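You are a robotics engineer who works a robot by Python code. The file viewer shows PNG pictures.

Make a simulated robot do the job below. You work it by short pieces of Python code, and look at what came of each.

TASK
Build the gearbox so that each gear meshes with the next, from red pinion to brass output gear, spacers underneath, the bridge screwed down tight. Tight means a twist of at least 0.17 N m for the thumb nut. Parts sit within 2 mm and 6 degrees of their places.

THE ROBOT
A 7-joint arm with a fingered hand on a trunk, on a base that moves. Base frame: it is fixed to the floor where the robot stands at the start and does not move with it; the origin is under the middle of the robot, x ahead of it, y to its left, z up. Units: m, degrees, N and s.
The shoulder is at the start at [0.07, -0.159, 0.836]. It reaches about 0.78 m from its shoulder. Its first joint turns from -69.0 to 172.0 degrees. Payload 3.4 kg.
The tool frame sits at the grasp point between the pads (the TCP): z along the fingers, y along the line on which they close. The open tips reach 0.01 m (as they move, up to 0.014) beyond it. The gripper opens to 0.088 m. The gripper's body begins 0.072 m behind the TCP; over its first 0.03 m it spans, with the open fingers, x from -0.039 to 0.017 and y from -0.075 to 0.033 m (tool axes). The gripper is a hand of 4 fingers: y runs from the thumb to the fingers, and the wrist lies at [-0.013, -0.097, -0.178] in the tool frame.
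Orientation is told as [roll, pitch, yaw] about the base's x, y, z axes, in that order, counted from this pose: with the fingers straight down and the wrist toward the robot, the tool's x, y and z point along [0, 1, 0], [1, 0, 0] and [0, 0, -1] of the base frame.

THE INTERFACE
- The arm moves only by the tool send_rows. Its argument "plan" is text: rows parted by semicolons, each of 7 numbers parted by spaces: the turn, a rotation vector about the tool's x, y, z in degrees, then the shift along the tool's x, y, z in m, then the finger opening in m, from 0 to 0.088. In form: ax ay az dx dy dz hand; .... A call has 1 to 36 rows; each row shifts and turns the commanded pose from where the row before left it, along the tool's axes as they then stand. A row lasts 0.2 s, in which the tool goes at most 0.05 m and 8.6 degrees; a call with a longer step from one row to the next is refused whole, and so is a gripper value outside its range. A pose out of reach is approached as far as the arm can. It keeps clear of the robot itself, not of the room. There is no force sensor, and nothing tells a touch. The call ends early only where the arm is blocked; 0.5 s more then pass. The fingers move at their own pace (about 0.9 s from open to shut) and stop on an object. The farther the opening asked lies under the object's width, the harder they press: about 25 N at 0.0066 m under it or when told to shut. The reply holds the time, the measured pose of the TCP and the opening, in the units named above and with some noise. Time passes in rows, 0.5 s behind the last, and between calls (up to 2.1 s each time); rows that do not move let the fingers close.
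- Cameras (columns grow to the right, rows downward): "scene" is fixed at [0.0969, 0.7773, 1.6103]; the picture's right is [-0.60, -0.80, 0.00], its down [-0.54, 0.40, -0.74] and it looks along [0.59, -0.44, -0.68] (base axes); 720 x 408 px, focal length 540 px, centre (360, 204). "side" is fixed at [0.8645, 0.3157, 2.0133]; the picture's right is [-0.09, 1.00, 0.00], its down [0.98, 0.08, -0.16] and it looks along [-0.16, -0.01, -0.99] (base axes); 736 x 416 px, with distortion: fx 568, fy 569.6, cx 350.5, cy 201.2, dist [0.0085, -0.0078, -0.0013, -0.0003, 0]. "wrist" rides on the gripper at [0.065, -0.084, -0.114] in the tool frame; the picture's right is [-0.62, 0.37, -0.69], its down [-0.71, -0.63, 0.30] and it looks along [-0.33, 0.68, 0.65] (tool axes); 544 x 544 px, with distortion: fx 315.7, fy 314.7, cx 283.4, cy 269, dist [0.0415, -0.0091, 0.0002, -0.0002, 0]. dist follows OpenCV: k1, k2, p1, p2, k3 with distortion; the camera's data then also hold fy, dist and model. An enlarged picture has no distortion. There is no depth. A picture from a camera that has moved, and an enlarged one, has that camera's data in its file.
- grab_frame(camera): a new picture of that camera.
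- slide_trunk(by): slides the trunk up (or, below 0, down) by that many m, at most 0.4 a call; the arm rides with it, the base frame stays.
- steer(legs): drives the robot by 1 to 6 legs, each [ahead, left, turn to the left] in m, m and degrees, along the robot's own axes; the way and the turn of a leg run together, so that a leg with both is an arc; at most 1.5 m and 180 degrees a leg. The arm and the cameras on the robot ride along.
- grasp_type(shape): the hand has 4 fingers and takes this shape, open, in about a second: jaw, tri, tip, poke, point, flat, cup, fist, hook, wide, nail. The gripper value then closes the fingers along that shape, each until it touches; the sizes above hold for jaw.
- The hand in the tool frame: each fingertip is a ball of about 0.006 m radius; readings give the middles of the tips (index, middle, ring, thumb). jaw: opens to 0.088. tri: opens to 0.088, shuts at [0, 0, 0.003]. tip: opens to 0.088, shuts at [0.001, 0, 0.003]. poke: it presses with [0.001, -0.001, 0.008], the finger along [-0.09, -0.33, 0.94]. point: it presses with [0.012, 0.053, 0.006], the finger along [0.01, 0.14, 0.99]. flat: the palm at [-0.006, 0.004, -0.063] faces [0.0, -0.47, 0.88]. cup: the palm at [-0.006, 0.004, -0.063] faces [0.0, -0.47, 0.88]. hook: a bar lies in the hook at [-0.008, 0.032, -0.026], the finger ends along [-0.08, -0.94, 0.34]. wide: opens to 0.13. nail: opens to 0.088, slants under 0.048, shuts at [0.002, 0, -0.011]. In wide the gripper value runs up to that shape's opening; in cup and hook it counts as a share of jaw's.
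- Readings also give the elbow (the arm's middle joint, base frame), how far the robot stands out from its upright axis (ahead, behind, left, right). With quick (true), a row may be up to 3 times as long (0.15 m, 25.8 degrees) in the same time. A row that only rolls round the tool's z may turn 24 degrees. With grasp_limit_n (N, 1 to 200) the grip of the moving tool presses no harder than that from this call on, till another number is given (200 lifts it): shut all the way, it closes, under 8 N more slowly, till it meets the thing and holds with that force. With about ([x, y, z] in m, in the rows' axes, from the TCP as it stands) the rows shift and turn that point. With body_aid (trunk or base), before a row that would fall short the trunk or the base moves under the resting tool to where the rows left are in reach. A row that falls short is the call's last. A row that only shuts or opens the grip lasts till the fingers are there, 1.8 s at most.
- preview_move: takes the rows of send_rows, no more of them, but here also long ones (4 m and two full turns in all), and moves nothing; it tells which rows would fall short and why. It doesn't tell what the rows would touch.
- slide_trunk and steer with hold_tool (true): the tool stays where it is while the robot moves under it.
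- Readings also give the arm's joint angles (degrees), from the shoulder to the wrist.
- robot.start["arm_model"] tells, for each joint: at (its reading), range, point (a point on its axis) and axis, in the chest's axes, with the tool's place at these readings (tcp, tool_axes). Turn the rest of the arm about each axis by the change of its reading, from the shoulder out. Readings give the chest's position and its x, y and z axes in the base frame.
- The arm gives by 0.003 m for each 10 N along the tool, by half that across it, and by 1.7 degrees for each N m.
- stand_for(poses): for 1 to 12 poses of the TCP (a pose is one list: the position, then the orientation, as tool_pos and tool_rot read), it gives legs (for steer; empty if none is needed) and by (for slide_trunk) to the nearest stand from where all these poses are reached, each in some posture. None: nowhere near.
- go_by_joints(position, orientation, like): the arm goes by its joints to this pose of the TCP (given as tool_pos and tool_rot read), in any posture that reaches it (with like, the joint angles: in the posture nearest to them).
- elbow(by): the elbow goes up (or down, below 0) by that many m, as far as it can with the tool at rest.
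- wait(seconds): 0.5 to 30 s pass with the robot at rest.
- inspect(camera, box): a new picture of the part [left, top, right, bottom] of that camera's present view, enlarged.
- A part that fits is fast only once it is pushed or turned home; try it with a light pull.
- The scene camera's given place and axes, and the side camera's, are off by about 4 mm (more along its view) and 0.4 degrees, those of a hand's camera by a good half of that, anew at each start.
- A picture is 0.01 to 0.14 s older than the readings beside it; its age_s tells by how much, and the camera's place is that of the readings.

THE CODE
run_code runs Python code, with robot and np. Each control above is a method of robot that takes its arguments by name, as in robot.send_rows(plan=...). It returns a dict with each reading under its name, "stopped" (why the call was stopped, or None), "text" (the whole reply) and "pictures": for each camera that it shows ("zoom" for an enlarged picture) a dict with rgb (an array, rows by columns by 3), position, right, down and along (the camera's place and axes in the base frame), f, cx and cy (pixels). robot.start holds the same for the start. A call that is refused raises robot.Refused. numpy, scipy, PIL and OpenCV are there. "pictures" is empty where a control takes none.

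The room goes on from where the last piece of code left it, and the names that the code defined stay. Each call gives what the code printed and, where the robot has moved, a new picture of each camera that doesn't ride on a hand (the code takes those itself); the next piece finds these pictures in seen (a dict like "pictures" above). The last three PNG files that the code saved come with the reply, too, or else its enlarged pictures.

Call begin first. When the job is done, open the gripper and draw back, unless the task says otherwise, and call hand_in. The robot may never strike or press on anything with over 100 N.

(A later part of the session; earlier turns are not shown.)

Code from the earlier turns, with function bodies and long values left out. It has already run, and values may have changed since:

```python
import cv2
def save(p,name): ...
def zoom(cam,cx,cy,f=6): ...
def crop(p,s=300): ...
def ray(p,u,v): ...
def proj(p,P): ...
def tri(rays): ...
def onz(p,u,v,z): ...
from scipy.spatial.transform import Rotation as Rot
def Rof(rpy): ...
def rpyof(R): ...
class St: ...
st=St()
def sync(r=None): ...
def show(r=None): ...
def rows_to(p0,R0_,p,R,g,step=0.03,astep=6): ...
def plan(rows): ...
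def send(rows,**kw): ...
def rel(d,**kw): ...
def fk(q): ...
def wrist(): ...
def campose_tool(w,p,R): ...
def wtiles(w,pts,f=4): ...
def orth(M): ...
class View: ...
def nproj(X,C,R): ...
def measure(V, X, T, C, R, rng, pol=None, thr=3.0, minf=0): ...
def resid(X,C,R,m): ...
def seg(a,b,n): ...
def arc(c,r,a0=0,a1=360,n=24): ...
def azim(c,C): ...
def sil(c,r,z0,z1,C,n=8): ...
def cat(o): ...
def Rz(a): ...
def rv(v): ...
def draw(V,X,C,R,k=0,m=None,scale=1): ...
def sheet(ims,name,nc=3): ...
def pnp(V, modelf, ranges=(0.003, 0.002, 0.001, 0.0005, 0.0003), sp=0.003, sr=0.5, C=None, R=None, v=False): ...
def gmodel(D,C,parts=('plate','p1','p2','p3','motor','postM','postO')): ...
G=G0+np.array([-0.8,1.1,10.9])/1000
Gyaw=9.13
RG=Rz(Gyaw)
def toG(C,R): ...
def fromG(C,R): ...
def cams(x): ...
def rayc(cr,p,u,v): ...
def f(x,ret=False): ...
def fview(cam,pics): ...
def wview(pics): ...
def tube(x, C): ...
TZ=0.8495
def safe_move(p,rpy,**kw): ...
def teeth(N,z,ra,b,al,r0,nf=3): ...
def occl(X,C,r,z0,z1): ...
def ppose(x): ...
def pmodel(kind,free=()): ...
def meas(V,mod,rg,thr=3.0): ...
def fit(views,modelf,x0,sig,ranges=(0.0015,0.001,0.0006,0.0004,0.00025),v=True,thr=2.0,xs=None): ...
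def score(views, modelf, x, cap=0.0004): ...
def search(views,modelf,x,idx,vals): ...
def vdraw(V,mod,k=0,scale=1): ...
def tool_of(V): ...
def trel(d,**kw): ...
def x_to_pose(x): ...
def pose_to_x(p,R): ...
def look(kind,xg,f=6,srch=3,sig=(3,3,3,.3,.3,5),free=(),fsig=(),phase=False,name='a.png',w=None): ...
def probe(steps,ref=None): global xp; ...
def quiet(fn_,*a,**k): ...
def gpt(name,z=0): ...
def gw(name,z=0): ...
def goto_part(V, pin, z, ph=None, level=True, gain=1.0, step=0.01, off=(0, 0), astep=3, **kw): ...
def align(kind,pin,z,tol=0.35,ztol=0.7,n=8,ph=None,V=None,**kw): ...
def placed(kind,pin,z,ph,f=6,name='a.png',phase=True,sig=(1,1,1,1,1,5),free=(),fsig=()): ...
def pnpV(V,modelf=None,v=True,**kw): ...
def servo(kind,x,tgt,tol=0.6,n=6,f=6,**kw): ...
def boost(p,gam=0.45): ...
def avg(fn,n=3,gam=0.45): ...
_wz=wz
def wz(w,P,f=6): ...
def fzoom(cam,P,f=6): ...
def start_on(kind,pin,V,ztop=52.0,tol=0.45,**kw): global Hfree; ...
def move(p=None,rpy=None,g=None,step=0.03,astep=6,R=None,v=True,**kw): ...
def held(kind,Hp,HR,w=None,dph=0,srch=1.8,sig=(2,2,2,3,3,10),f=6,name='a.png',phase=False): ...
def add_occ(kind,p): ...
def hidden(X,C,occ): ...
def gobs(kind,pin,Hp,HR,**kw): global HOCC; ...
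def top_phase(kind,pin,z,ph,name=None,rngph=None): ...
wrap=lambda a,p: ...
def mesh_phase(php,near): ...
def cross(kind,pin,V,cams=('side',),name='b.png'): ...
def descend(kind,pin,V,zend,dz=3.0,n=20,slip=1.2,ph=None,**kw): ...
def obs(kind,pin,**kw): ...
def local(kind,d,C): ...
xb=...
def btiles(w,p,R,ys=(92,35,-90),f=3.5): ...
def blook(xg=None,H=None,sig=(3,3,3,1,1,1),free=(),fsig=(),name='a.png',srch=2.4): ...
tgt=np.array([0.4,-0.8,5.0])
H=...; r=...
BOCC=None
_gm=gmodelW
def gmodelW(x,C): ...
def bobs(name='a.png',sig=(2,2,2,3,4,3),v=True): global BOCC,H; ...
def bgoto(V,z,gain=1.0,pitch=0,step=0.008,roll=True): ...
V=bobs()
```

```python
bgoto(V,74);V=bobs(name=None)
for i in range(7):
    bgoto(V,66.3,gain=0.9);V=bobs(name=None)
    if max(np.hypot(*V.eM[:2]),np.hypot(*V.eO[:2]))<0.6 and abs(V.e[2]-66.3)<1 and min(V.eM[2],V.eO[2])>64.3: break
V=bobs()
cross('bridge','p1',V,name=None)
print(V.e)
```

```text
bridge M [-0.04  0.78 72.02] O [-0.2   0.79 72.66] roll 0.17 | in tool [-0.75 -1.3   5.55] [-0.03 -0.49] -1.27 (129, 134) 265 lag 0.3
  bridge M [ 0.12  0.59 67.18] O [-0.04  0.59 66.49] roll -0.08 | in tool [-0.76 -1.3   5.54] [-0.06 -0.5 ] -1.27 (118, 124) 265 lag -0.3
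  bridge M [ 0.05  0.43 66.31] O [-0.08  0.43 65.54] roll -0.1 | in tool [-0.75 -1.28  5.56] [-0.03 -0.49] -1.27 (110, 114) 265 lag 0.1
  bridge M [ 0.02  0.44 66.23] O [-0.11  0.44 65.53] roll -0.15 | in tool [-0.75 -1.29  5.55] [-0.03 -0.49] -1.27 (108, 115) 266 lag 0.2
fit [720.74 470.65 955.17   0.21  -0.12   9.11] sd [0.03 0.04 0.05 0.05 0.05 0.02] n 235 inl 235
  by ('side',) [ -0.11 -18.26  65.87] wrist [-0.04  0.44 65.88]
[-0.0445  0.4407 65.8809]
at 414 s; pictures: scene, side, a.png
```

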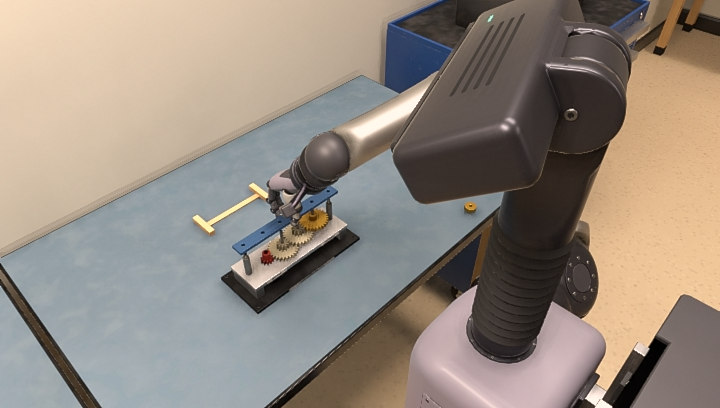

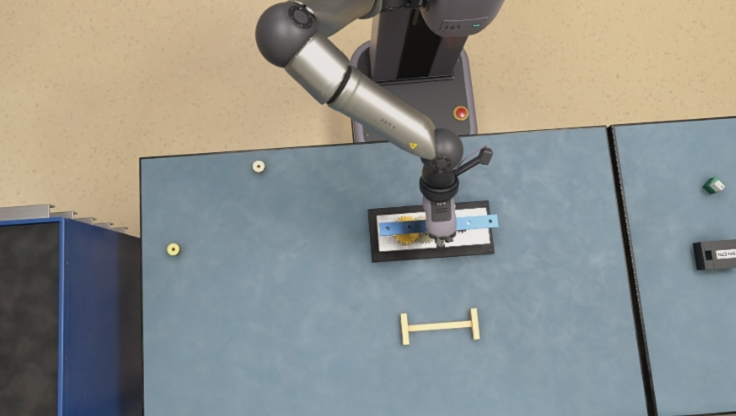

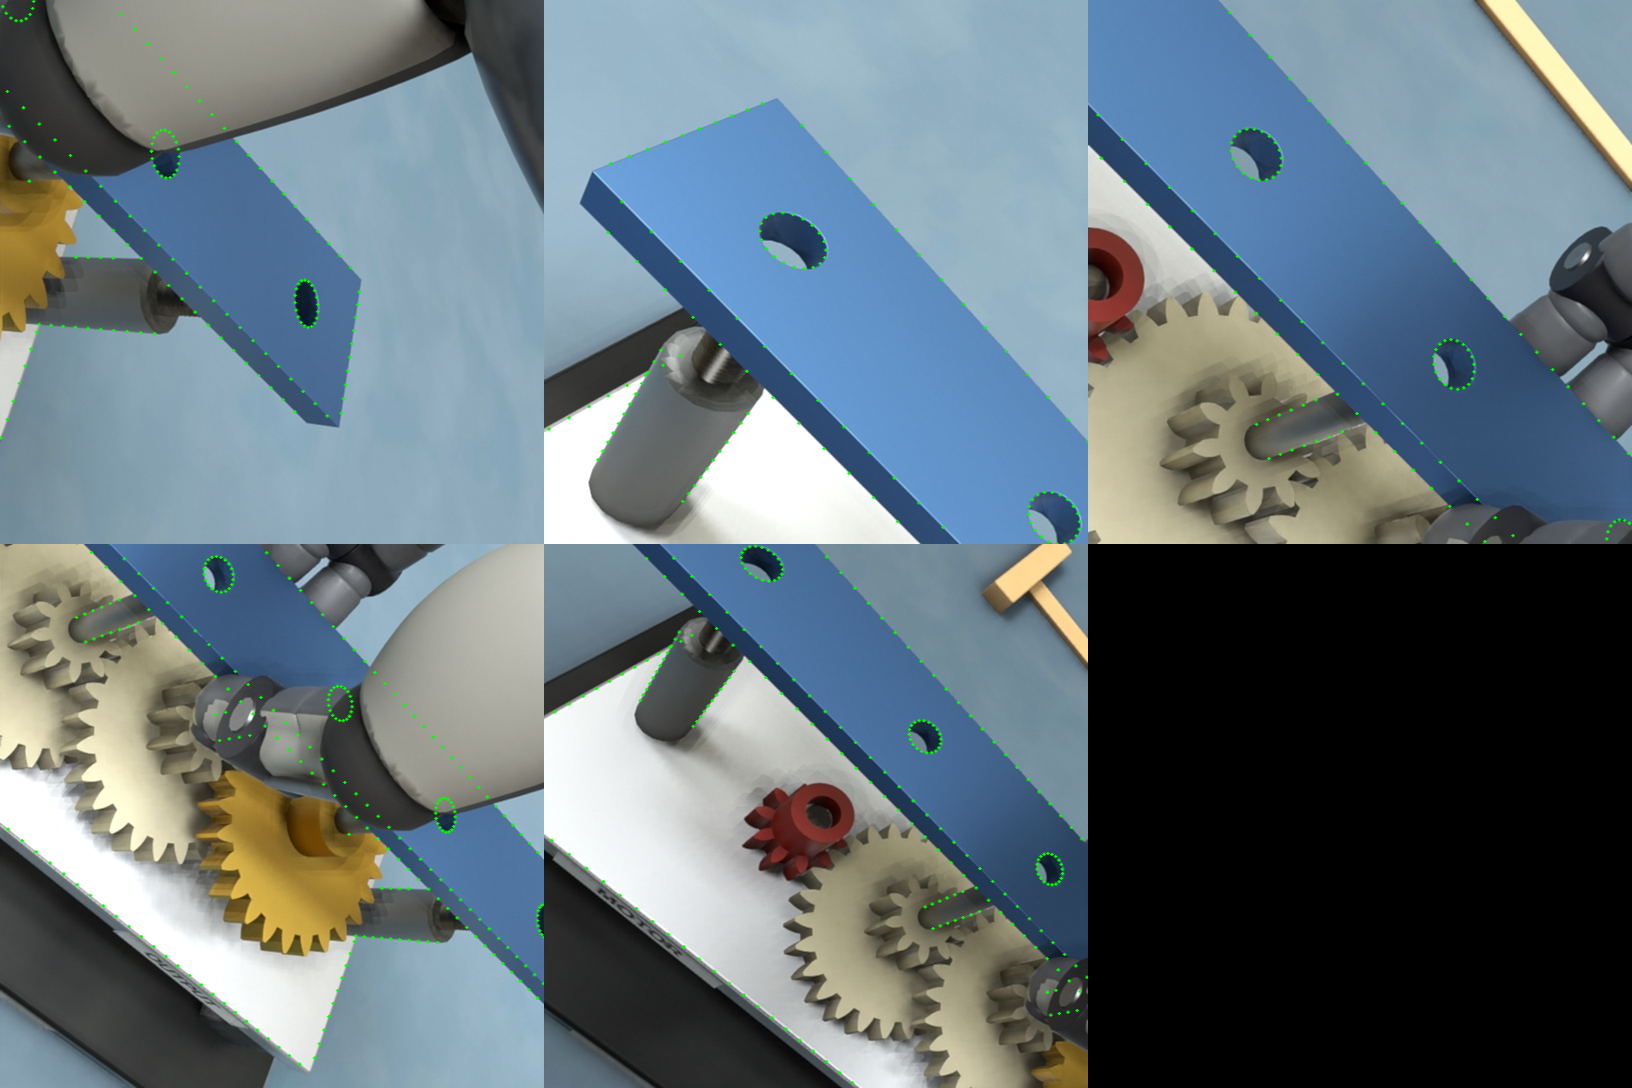

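```python
Hf=(H[0].copy(),H[1].copy())
rel(RG@np.array([0.05,-0.3,-4.0])/1000,v=False,step=0.002);V=bobs(name=None)
def bstep(V,dz):
    pf=V.tp+V.tR@Hf[0];ef=RG.T@(pf-G)*1000
    rel(RG@np.array([-0.6*ef[0],-0.6*ef[1],-dz])/1000,v=False,step=0.0015);return bobs(name=None)
if max(V.eM[2],V.eO[2])<63.2:
    for i in range(3):
        V=bstep(V,2.8)
        if abs(V.eM[2]-V.eO[2])>3.5 or H[0][2]<Hf[0][2]-0.001: print('check');break
V=bobs()
```

```text
bridge M [-0.04 -0.06 61.42] O [-0.42 -0.06 61.37] roll -0.21 | in tool [-0.76 -1.28  5.57] [-0.04 -0.49] -1.28 (104, 111) 264 lag 0.6
  bridge M [-0.37 -0.04 60.6 ] O [ 0.14  0.   56.54] roll -0.36 | in tool [-0.52 -1.44  5.3 ] [ 1.11 -0.32] -1.07 (102, 109) 257 lag 0.9
check
  bridge M [-0.34 -0.02 60.59] O [ 0.14  0.02 56.55] roll -0.37 | in tool [-0.52 -1.43  5.31] [ 1.12 -0.31] -1.07 (100, 109) 257 lag 0.9
at 416 s; pictures: scene, side, a.png
```

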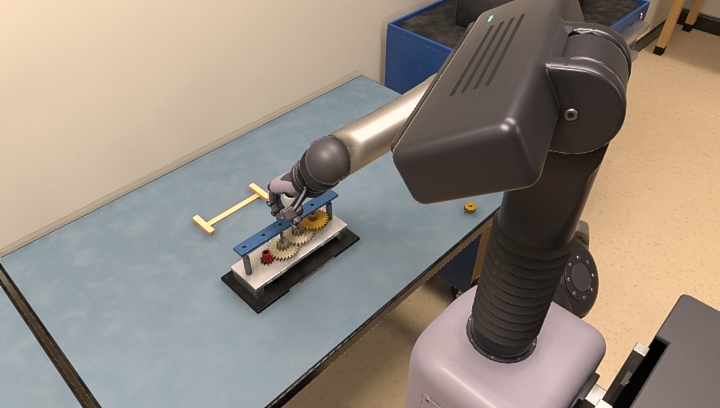

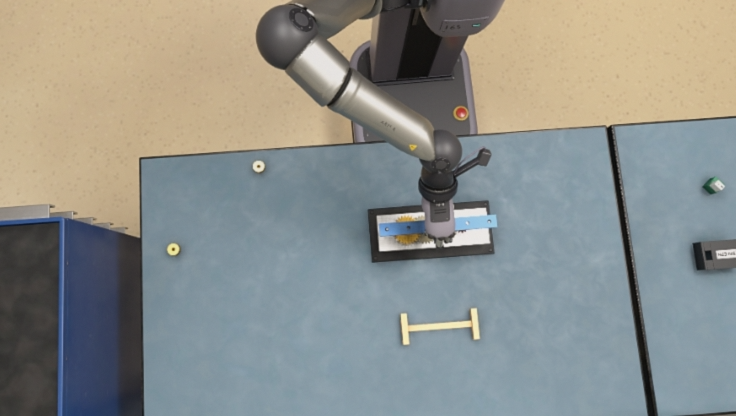

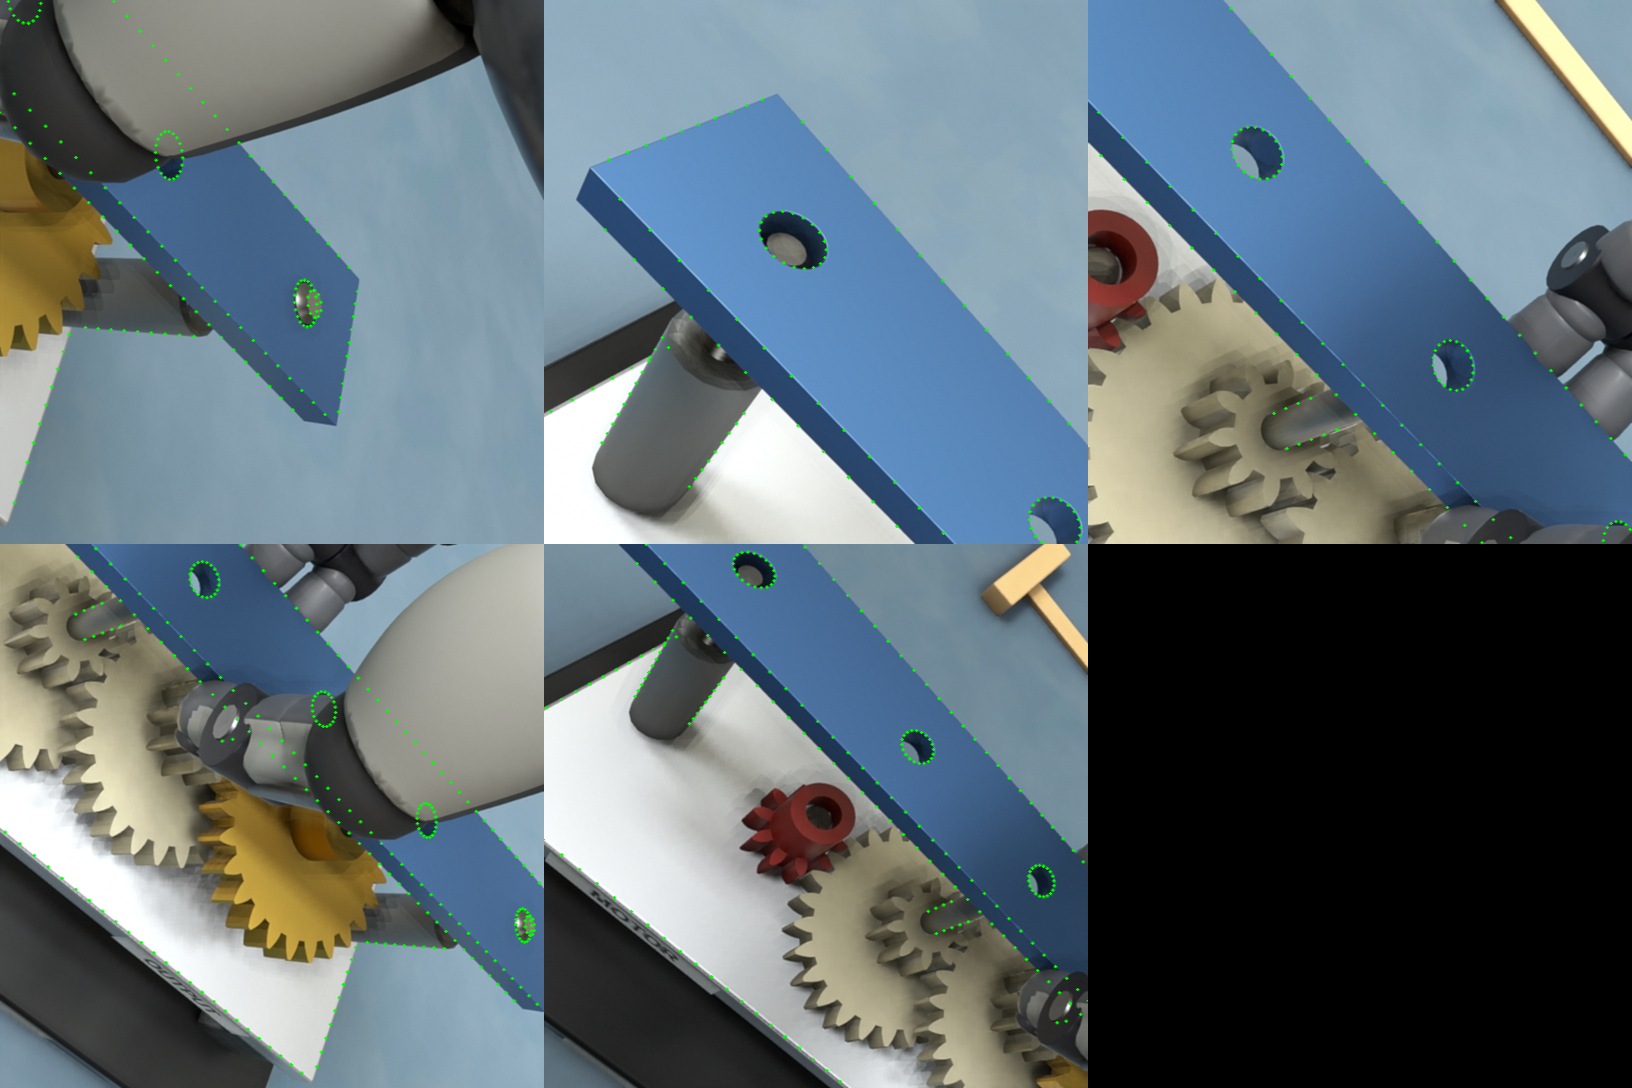

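```python
rel(RG@np.array([0.5,-0.2,-1.0])/1000,v=False,step=0.0008);V=bobs(name=None)
for i in range(8):
    if abs(V.eM[2]-V.eO[2])>5 or H[0][2]<Hf[0][2]-0.0015: print('check');break
    if V.e[2]<46.3: break
    V=bstep(V,min(2.2,V.e[2]-45.3))
V=bobs()
```

```text
bridge M [ 0.62 -0.44 61.51] O [ 0.43 -0.32 54.8 ] roll -0.35 | in tool [-0.13 -1.48  5.19] [ 1.76 -0.24] -1.29 (110, 115) 258 lag 0.4
check
  bridge M [ 0.6  -0.45 61.51] O [ 0.43 -0.33 54.8 ] roll -0.35 | in tool [-0.14 -1.5   5.18] [ 1.76 -0.25] -1.29 (109, 113) 260 lag 0.5
at 417 s; pictures: scene, side, a.png
```

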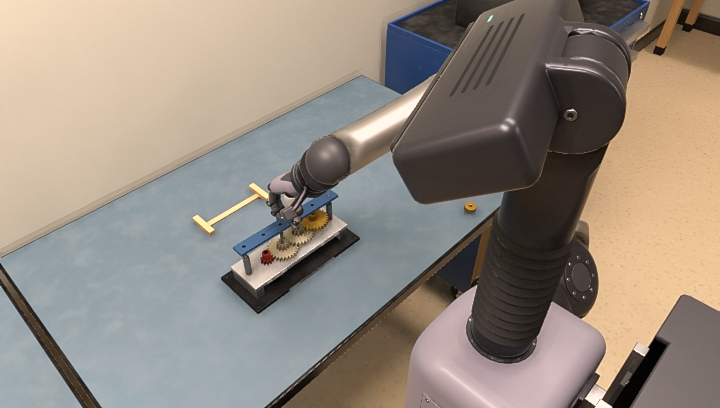

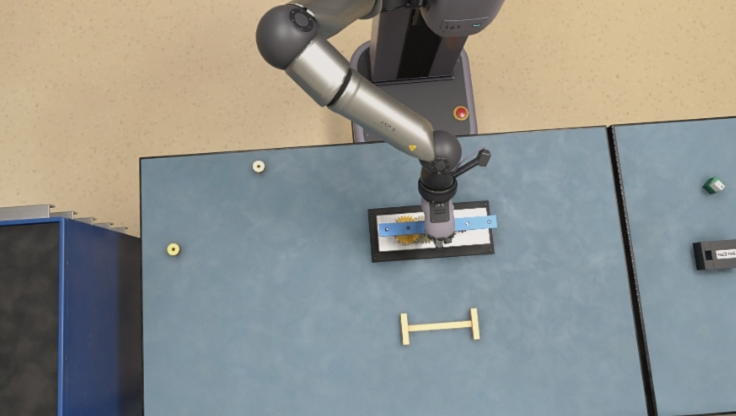

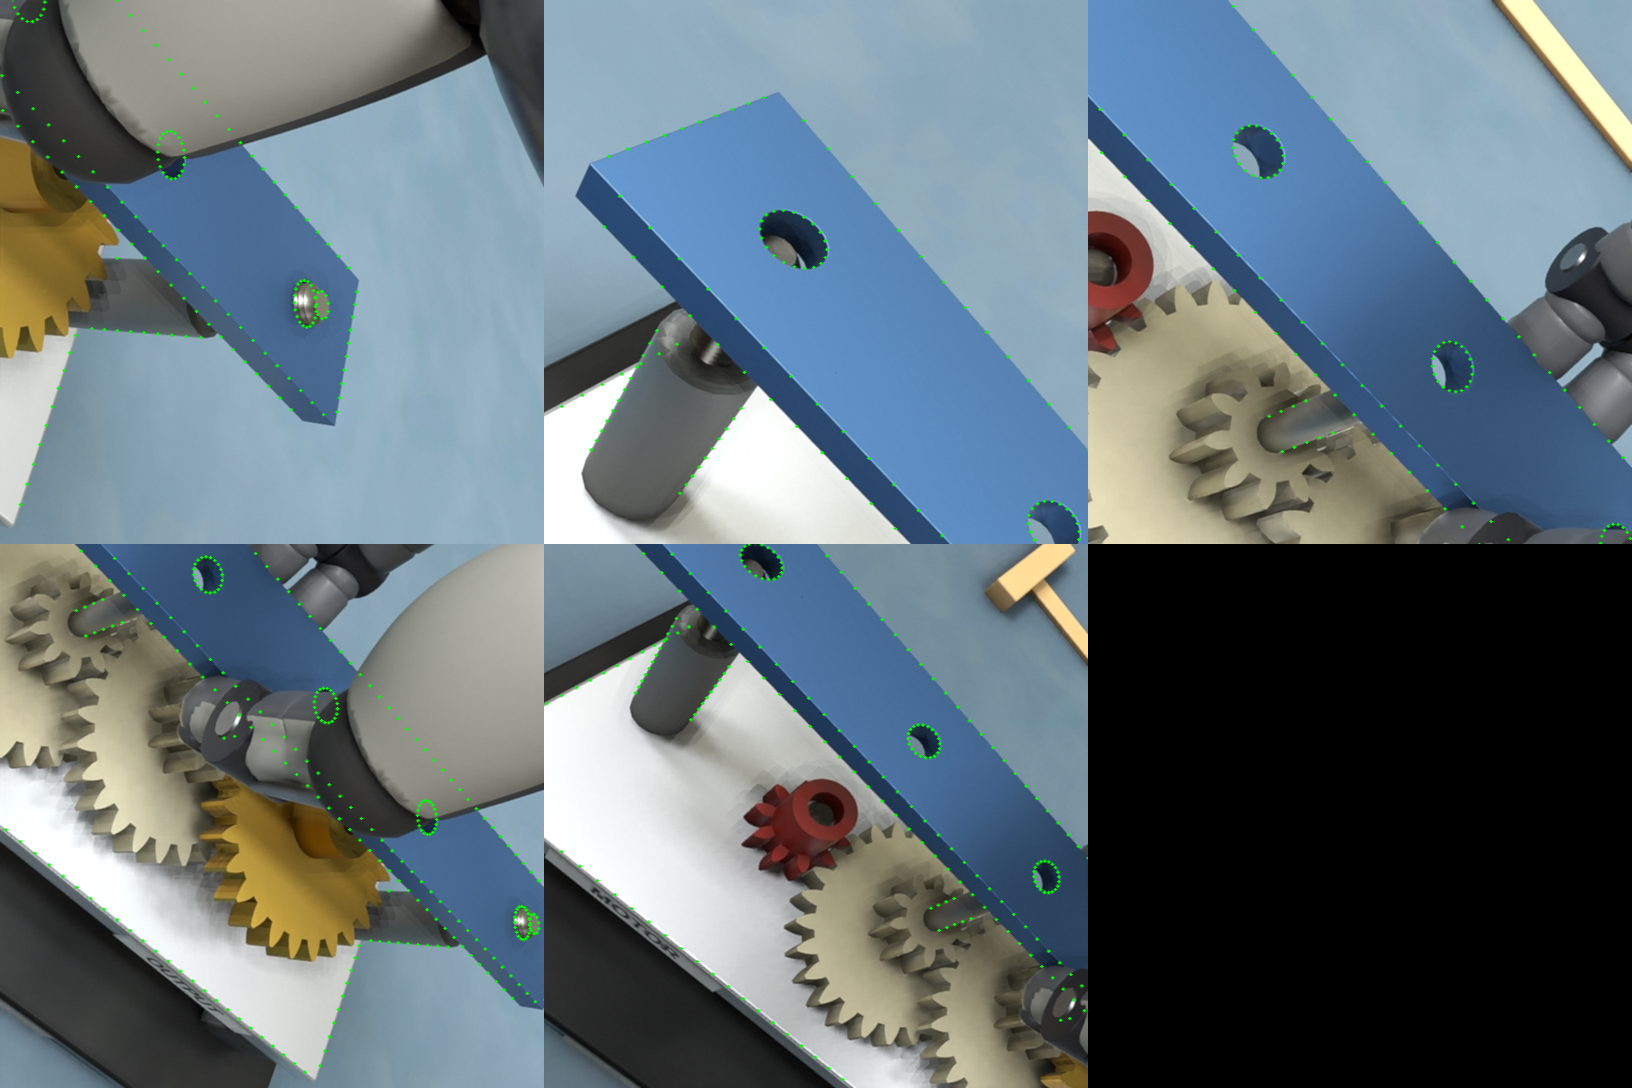

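```python
def bmove(V,d,pitch=0,yaw=0):
    dR=RG@rv([pitch,0,yaw])@RG.T
    move(st.p+RG@np.array(d)/1000+(dR-np.eye(3))@(V.tp-V.p),R=dR@st.R,step=0.001,astep=0.7,v=False);return bobs(name=None)
V=bmove(V,[-0.5,0.4,0],pitch=-1.5)
```

```text
bridge M [ 0.12  0.16 58.2 ] O [ 0.49  0.16 58.08] roll -0.37 | in tool [-0.32 -1.52  5.17] [ 1.81 -0.27] -1.01 (95, 102) 262 lag 0.5
at 418 s; pictures: scene, side, 1349_zoom.png, 1350_zoom.png, 1351_zoom.png
```

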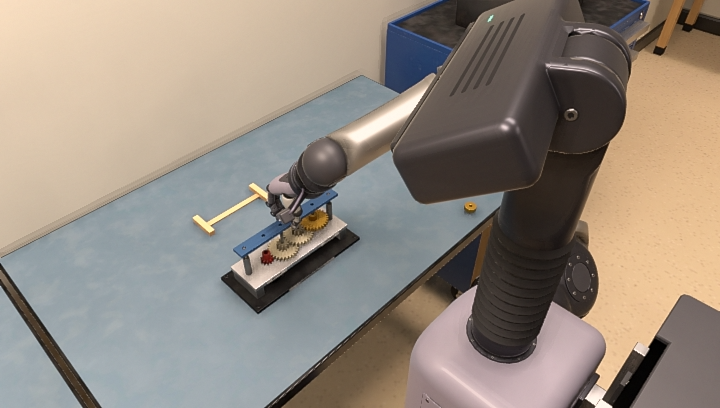

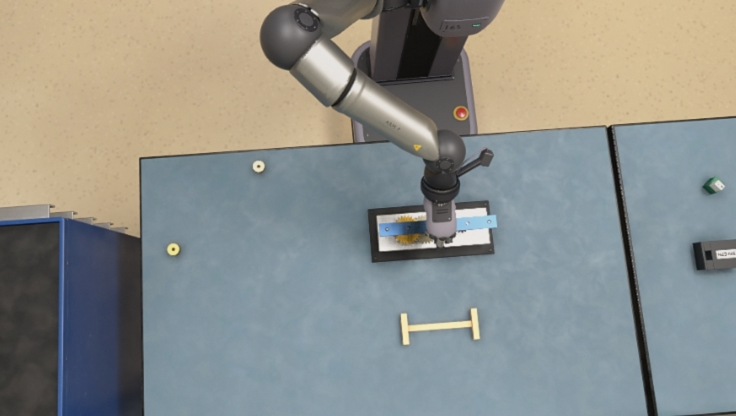

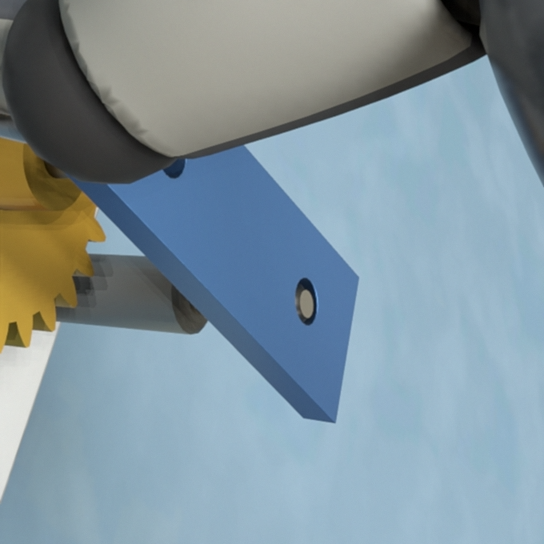

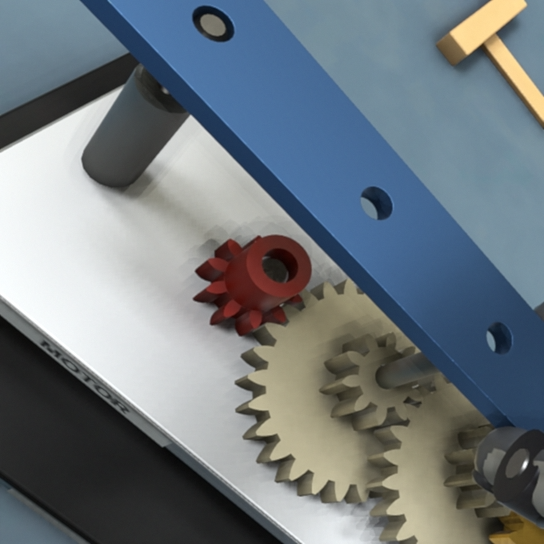

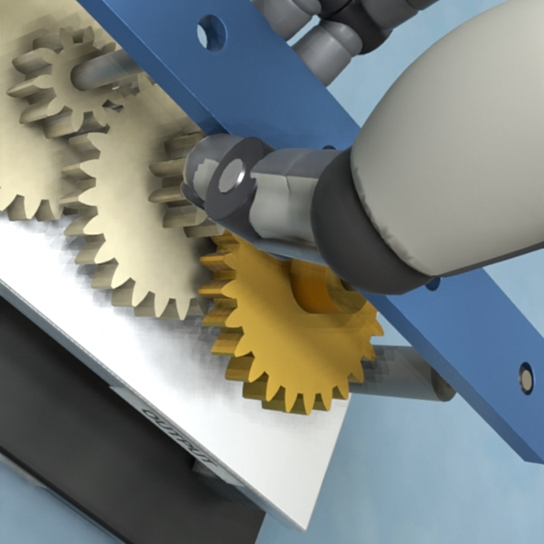

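```python
Hf=(H[0].copy(),H[1].copy())
for i in range(12):
    pf=V.tp+V.tR@Hf[0];ef=RG.T@(pf-G)*1000
    pit=np.degrees((V.eM[2]-V.eO[2])/192)
    if abs(pit)>2.5 or H[0][2]<Hf[0][2]-0.0012: print('check');break
    if V.e[2]<45.6: break
    z0=V.e[2];dz=2.0 if abs(pit)<0.7 else 0.3
    V=bmove(V,[-0.6*ef[0],-0.6*ef[1],-min(dz,V.e[2]-44.5)],pitch=-np.clip(0.7*pit,-1,1),yaw=-0.5*V.ph)
    if st.p[2]-V.tp[2]<-0.002: print('blocked');break
V=bobs()
```

```text
bridge M [-0.1  -0.4  57.54] O [-0.37 -0.39 55.5 ] roll -0.33 | in tool [-0.2  -1.51  5.17] [ 2.34 -0.25] -1.25 (104, 111) 257 lag 0.1
  bridge M [-0.24  0.57 56.34] O [-0.39  0.59 53.29] roll -0.26 | in tool [-0.36 -1.3   5.15] [ 2.74 -0.48] -1.19 (105, 113) 258 lag -0.2
  bridge M [-0.32  0.41 54.58] O [-0.58  0.42 53.01] roll -0.25 | in tool [-0.24 -1.34  5.19] [ 2.96 -0.55] -1.22 (106, 116) 254 lag 0.5
  bridge M [ 0.15  0.22 51.  ] O [ 0.44  0.24 53.52] roll -0.2 | in tool [-0.26 -1.36  5.2 ] [ 2.43 -0.55] -1.05 (114, 122) 255 lag 0.0
  bridge M [ 0.21 -0.06 51.36] O [ 0.43 -0.06 51.24] roll -0.15 | in tool [-0.26 -1.37  5.18] [ 2.57 -0.54] -1.04 (111, 116) 255 lag 0.7
  bridge M [ 0.41  0.07 47.9 ] O [ 0.55  0.09 50.95] roll -0.19 | in tool [-0.3  -1.53  5.09] [ 1.52 -0.59] -1.09 (108, 113) 252 lag 0.7
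  bridge M [-0.05  0.45 49.36] O [-0.12  0.46 47.12] roll -0.27 | in tool [-0.37 -1.44  5.16] [ 2.43 -0.42] -1.18 (112, 121) 261 lag 1.5
  bridge M [-0.12 -0.3  47.37] O [ 0.07 -0.3  45.61] roll -0.16 | in tool [-0.22 -1.48  5.19] [ 2.83 -0.45] -1.08 (106, 115) 254 lag 1.2
  bridge M [ 0.14 -0.09 44.37] O [ 0.48 -0.09 45.16] roll -0.14 | in tool [-0.3  -1.49  5.2 ] [ 2.26 -0.5 ] -1.03 (113, 120) 256 lag 0.9
  bridge M [ 0.12 -0.09 44.4 ] O [ 0.49 -0.09 45.17] roll -0.15 | in tool [-0.29 -1.48  5.21] [ 2.26 -0.5 ] -1.03 (114, 120) 257 lag 0.9
at 424 s; pictures: scene, side, a.png
```

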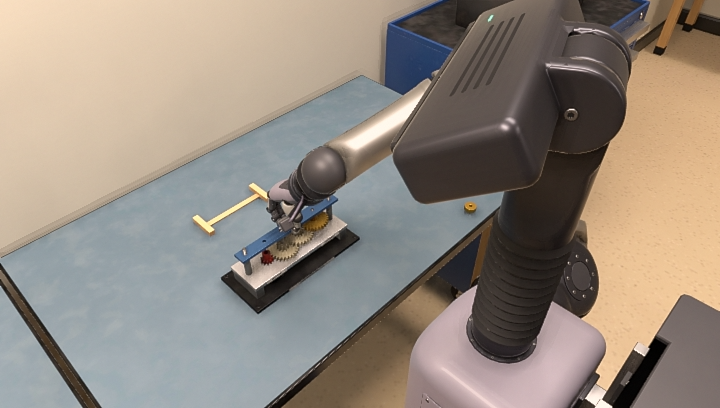

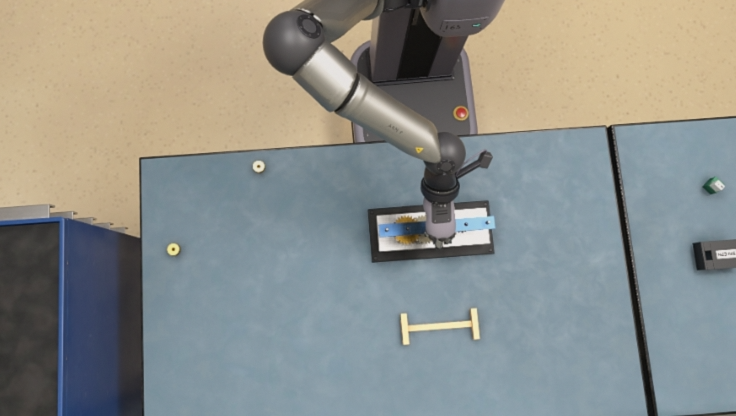

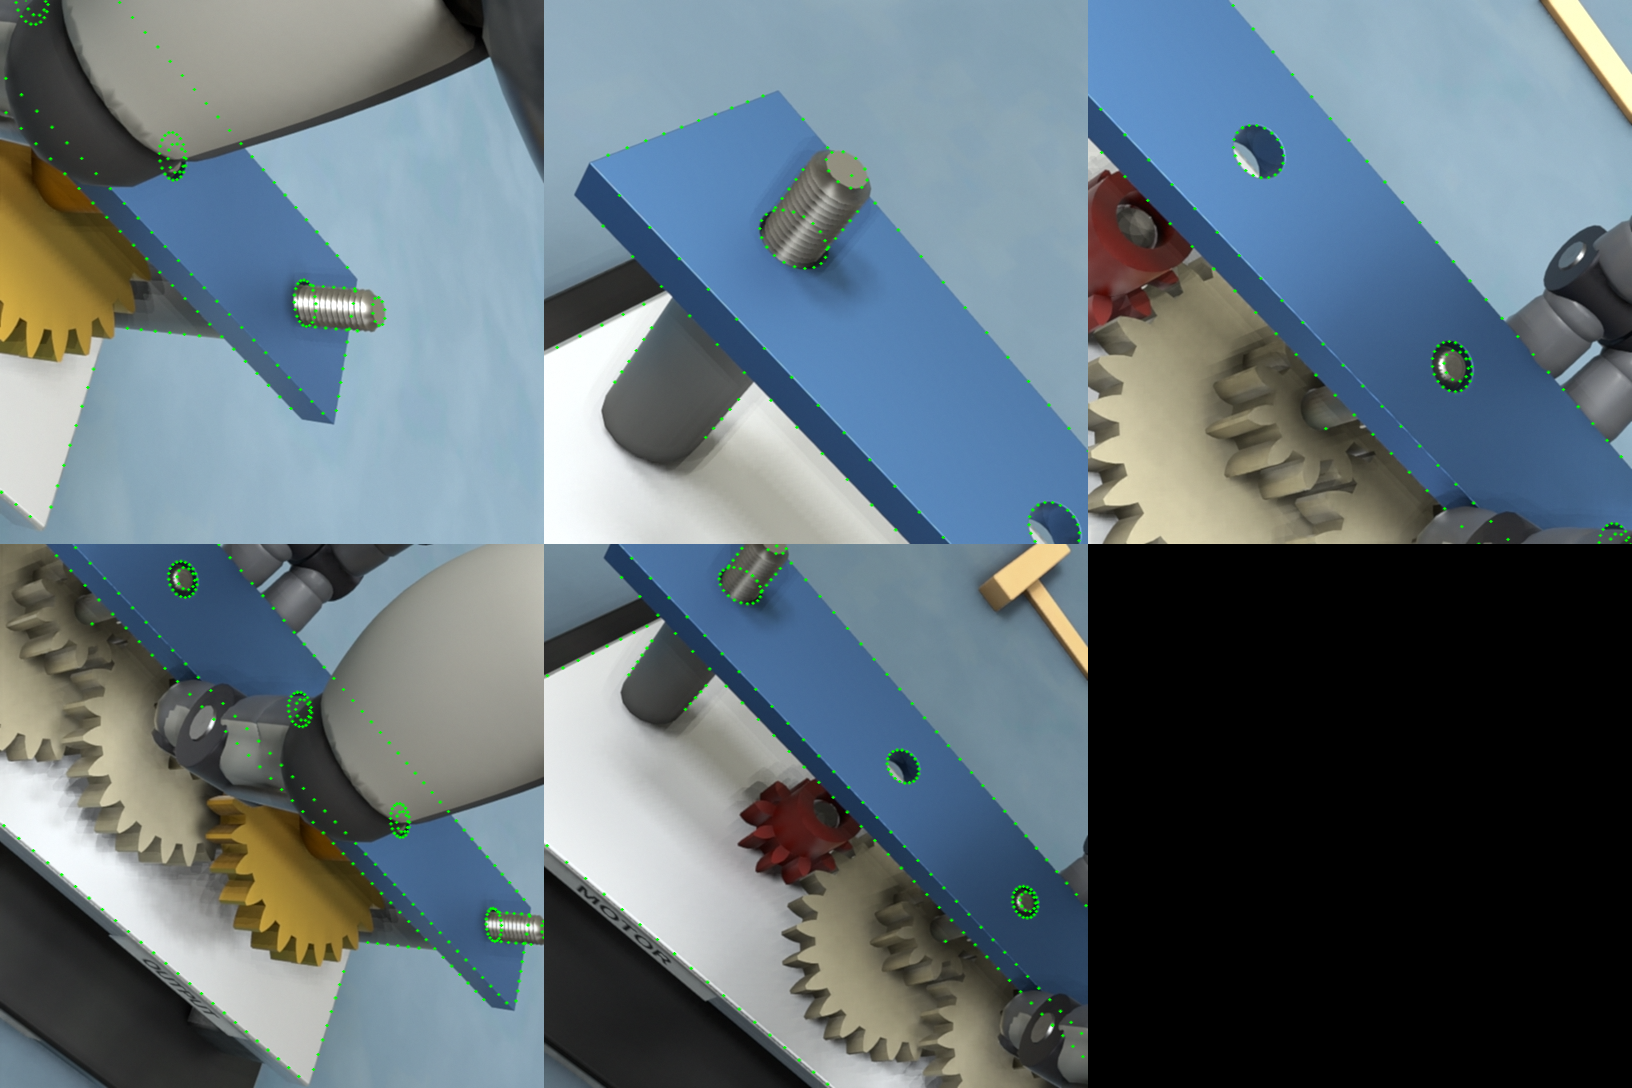

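```python
for i in range(5):
    pf=V.tp+V.tR@Hf[0];ef=RG.T@(pf-G)*1000;pit=np.degrees((V.eM[2]-V.eO[2])/192);z0=V.e[2]
    V=bmove(V,[-0.6*ef[0],-0.6*ef[1],-1.2],pitch=-np.clip(0.5*pit,-1,1))
    if st.p[2]-V.tp[2]<-0.0008 or H[0][2]<Hf[0][2]-0.0005: print('seated?');break
V=bobs()
```

```text
bridge M [ 0.75 -0.18 43.1 ] O [-0.54 -0.17 44.22] roll -0.71 | in tool [-0.08 -1.63  5.35] [2.12 0.04] -1.54 (118, 126) 254 lag 0.7
  bridge M [ 0.47  0.45 42.17] O [-0.29  0.45 42.29] roll -0.45 | in tool [-0.58 -1.63  5.12] [ 2.4  -0.25] -1.39 (118, 123) 252 lag 1.2
  bridge M [ 0.43  0.43 42.17] O [-0.29  0.43 42.24] roll 0.01 | in tool [-0.67 -1.49  4.9 ] [ 2.39 -0.74] -1.36 (119, 122) 252 lag 0.2
  bridge M [ 0.44  0.43 42.17] O [-0.29  0.43 42.25] roll 0.02 | in tool [-0.59 -1.42  4.36] [ 2.4  -0.86] -1.38 (116, 118) 250 lag -0.5
seated?
  bridge M [ 0.45  0.43 42.18] O [-0.28  0.44 42.24] roll 0.0 | in tool [-0.59 -1.42  4.37] [ 2.41 -0.84] -1.39 (118, 119) 249 lag -0.5
at 427 s; pictures: scene, side, a.png
```

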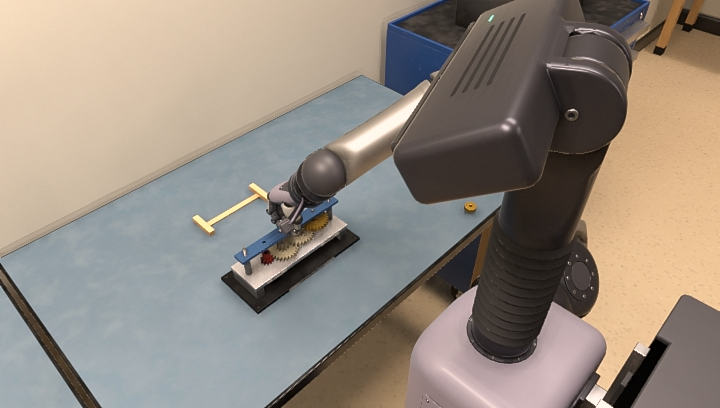

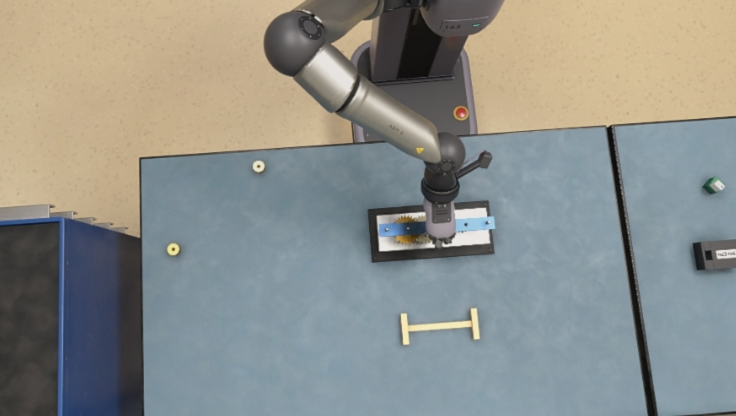

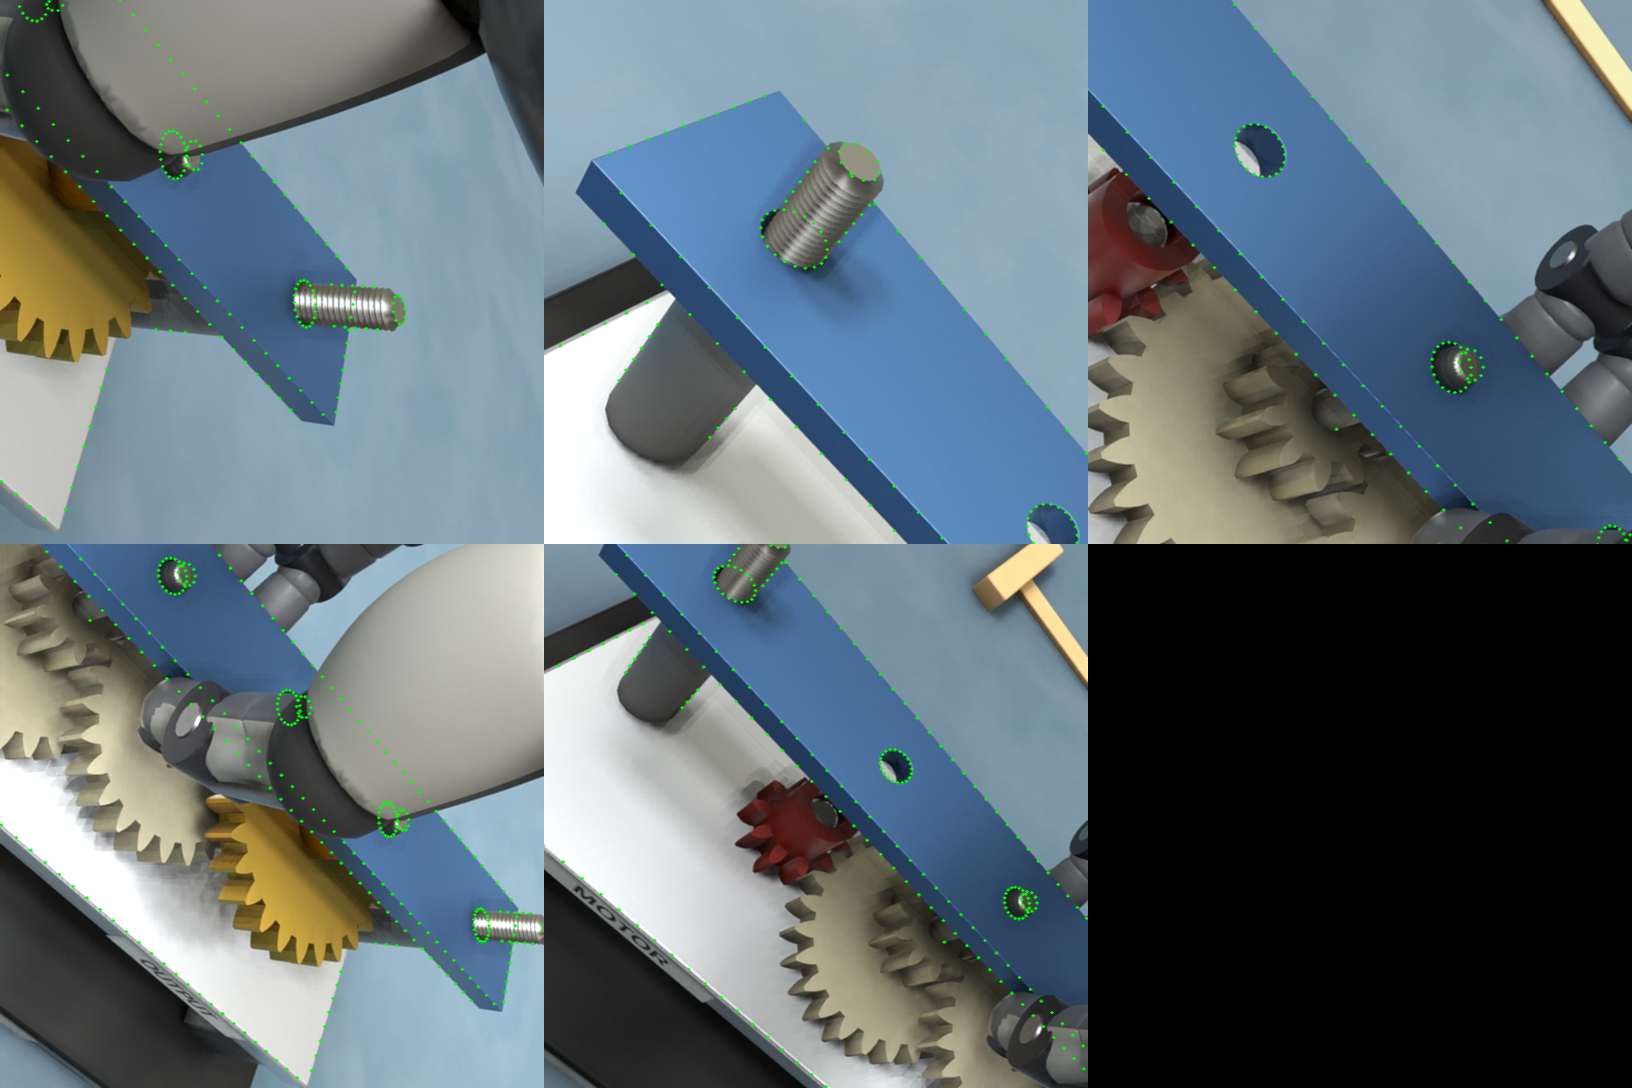

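```python
rel([0,0,0.001],v=False);move(g=0.04,v=False);robot.wait(seconds=0.5)
rel([0,0,0.07],step=0.008)
BR=(G+RG@np.array([0.0001,0.0004,0.0422]),RG@Rz(-0.2))
for post in('postO','postM'):
    P=gw(post,95)
    base=rows_to(st.p,st.R,P,Rof([0,0,9]),st.g,0.1,20)
    for sg in(1,-1):
        rows=base+[[0,0,sg*10,0,0,0,st.g]]*24
        t=robot.preview_move(plan=plan(rows))['text'];print(post,sg,len(base),t[:420],'\n')
```

```text
t 431.9 pos [0.7211, 0.4737, 1.0061] rot [-2.3, -0.6, 10.2] gap 0.0388 | cmd [0.7203 0.4729 1.0064] [-2.4 -0.6 10. ] | q [142.9, 37.9, 48.1, 116.2, -93.8, -57.4, 73.4] elb [0.4918, 0.1986, 1.2604] stop None
postO 1 2 would fall short: row 23, 24, 25, 26 (row 23: joint 6, 7 at its end (1 is at the shoulder); short by 0.002 m and 12.0 degrees; another posture of the arm reaches the last pose; with body_aid the robot looks for a place from which the rows are in reach)
fingertips at the last pose, as now bent (base frame): [[0.716, 0.39, 0.98], [0.727, 0.399, 0.98], [0.757, 0.383, 1.031], [0.754, 0.354, 0.982]] 

postO -1 2 would fall short: row 23, 24, 25, 26 (row 23: joint 6, 7 at its end (1 is at the shoulder); short by 0.002 m and 10.0 degrees; another posture of the arm reaches the last pose; with body_aid the robot looks for a place from which the rows are in reach)
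fingertips at the last pose, as now bent (base frame): [[0.735, 0.348, 0.98], [0.721, 0.353, 0.98], [0.72, 0.387, 1.031], [0.747, 0.399, 0.982]] 

postM 1 1 would fall short: row 16, 17, 18, 19, 20, 21, 22, 23, 24, 25 (row 16: the arm would meet the robot's body; short by 0.0 m and 5.0 degrees; another posture of the arm reaches the last pose; with body_aid the robot looks for a place from which the rows are in reach)
fingertips at the last pose, as now bent (base frame): [[0.684, 0.579, 0.98], [0.696, 0.589, 0.98], [0.726, 0.572, 1.031], [0.722, 0.544, 0.982]] 

postM -1 1 would fall short: row 20, 21, 22, 23, 24, 25 (row 20: joint 6 at its end (1 is at the shoulder); short by 0.001 m and 4.0 degrees; another posture of the arm reaches the last pose; with body_aid the robot looks for a place from which the rows are in reach)
fingertips at the last pose, as now bent (base frame): [[0.703, 0.537, 0.98], [0.689, 0.542, 0.98], [0.688, 0.577, 1.031], [0.715, 0.588, 0.982]]
at 432 s; pictures: scene, side
```

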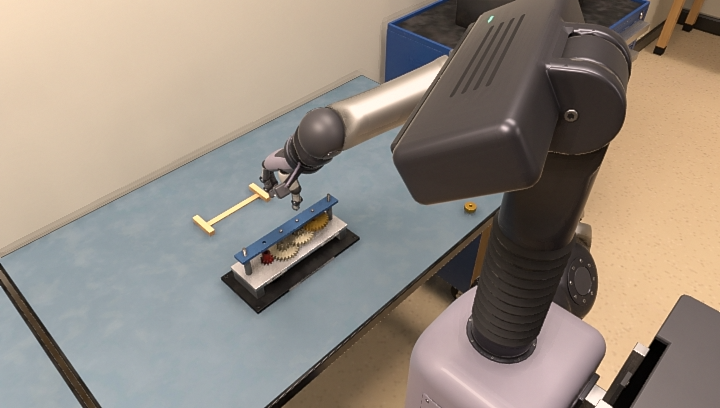

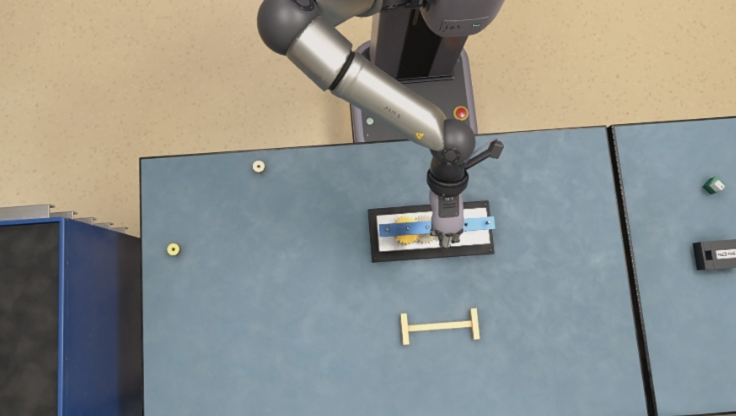

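```python
n1=np.array([0.61913,0.10659,TZ]);n2=np.array([0.80381,-0.04493,TZ])
safe_move([0.70,0.25,1.02],[0,0,-10],g=0.04,step=0.025,astep=4)
safe_move(n1+[0,0,0.12],[0,0,-25],step=0.025,astep=4)
safe_move(n1+[0,0,0.036],[0,0,-25],step=0.012);robot.wait(seconds=0.5)
fr=('h','r','rb','t')
xs,V=look('n',np.r_[n1*1000,0,0,0],f=6,srch=4.2,sig=(3,3,1,.2,.2,.1),free=fr,fsig=(.3,.3,.5,.5))
sheet([cv2.resize(V.pics[0]['rgb'],None,fx=2,fy=2,interpolation=cv2.INTER_CUBIC)],'b.png')
```

```text
t 434.9 pos [0.7, 0.2492, 1.021] rot [0.1, -0.1, -9.7] gap 0.0388 | cmd [0.7  0.25 1.02] [  0.   0. -10.] | q [150.5, 85.1, 50.0, 124.0, -105.7, -83.8, 56.4] elb [0.4008, 0.0584, 1.1217] stop None
t 436.9 pos [0.6213, 0.1041, 0.9687] rot [0.2, 0.2, -24.6] gap 0.0388 | cmd [0.6191 0.1066 0.9695] [  0.   0. -25.] | q [144.8, 120.5, 65.7, 129.5, -121.1, -97.6, 37.9] elb [0.2968, 0.0674, 0.9798] stop None
t 438.7 pos [0.6211, 0.1048, 0.8852] rot [0.2, 0.2, -24.7] gap 0.0388 | cmd [0.6191 0.1066 0.8855] [  0.   0. -25.] | q [139.4, 129.3, 55.7, 130.9, -131.7, -85.0, 37.6] elb [0.2595, 0.0801, 0.9515] stop None
fit [618.07 106.81 850.41  -0.06  -0.07  -0.    15.36  11.76   3.4   10.39] sd [0.3  0.61 0.88 0.14 0.15 0.1  0.3  0.08 0.03 0.1 ] n 88 inl 67
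in tool mm [ 1.04 -4.61 35.06] axis [-0.22  0.24]
at 439 s; pictures: scene, side, a.png, b.png
```

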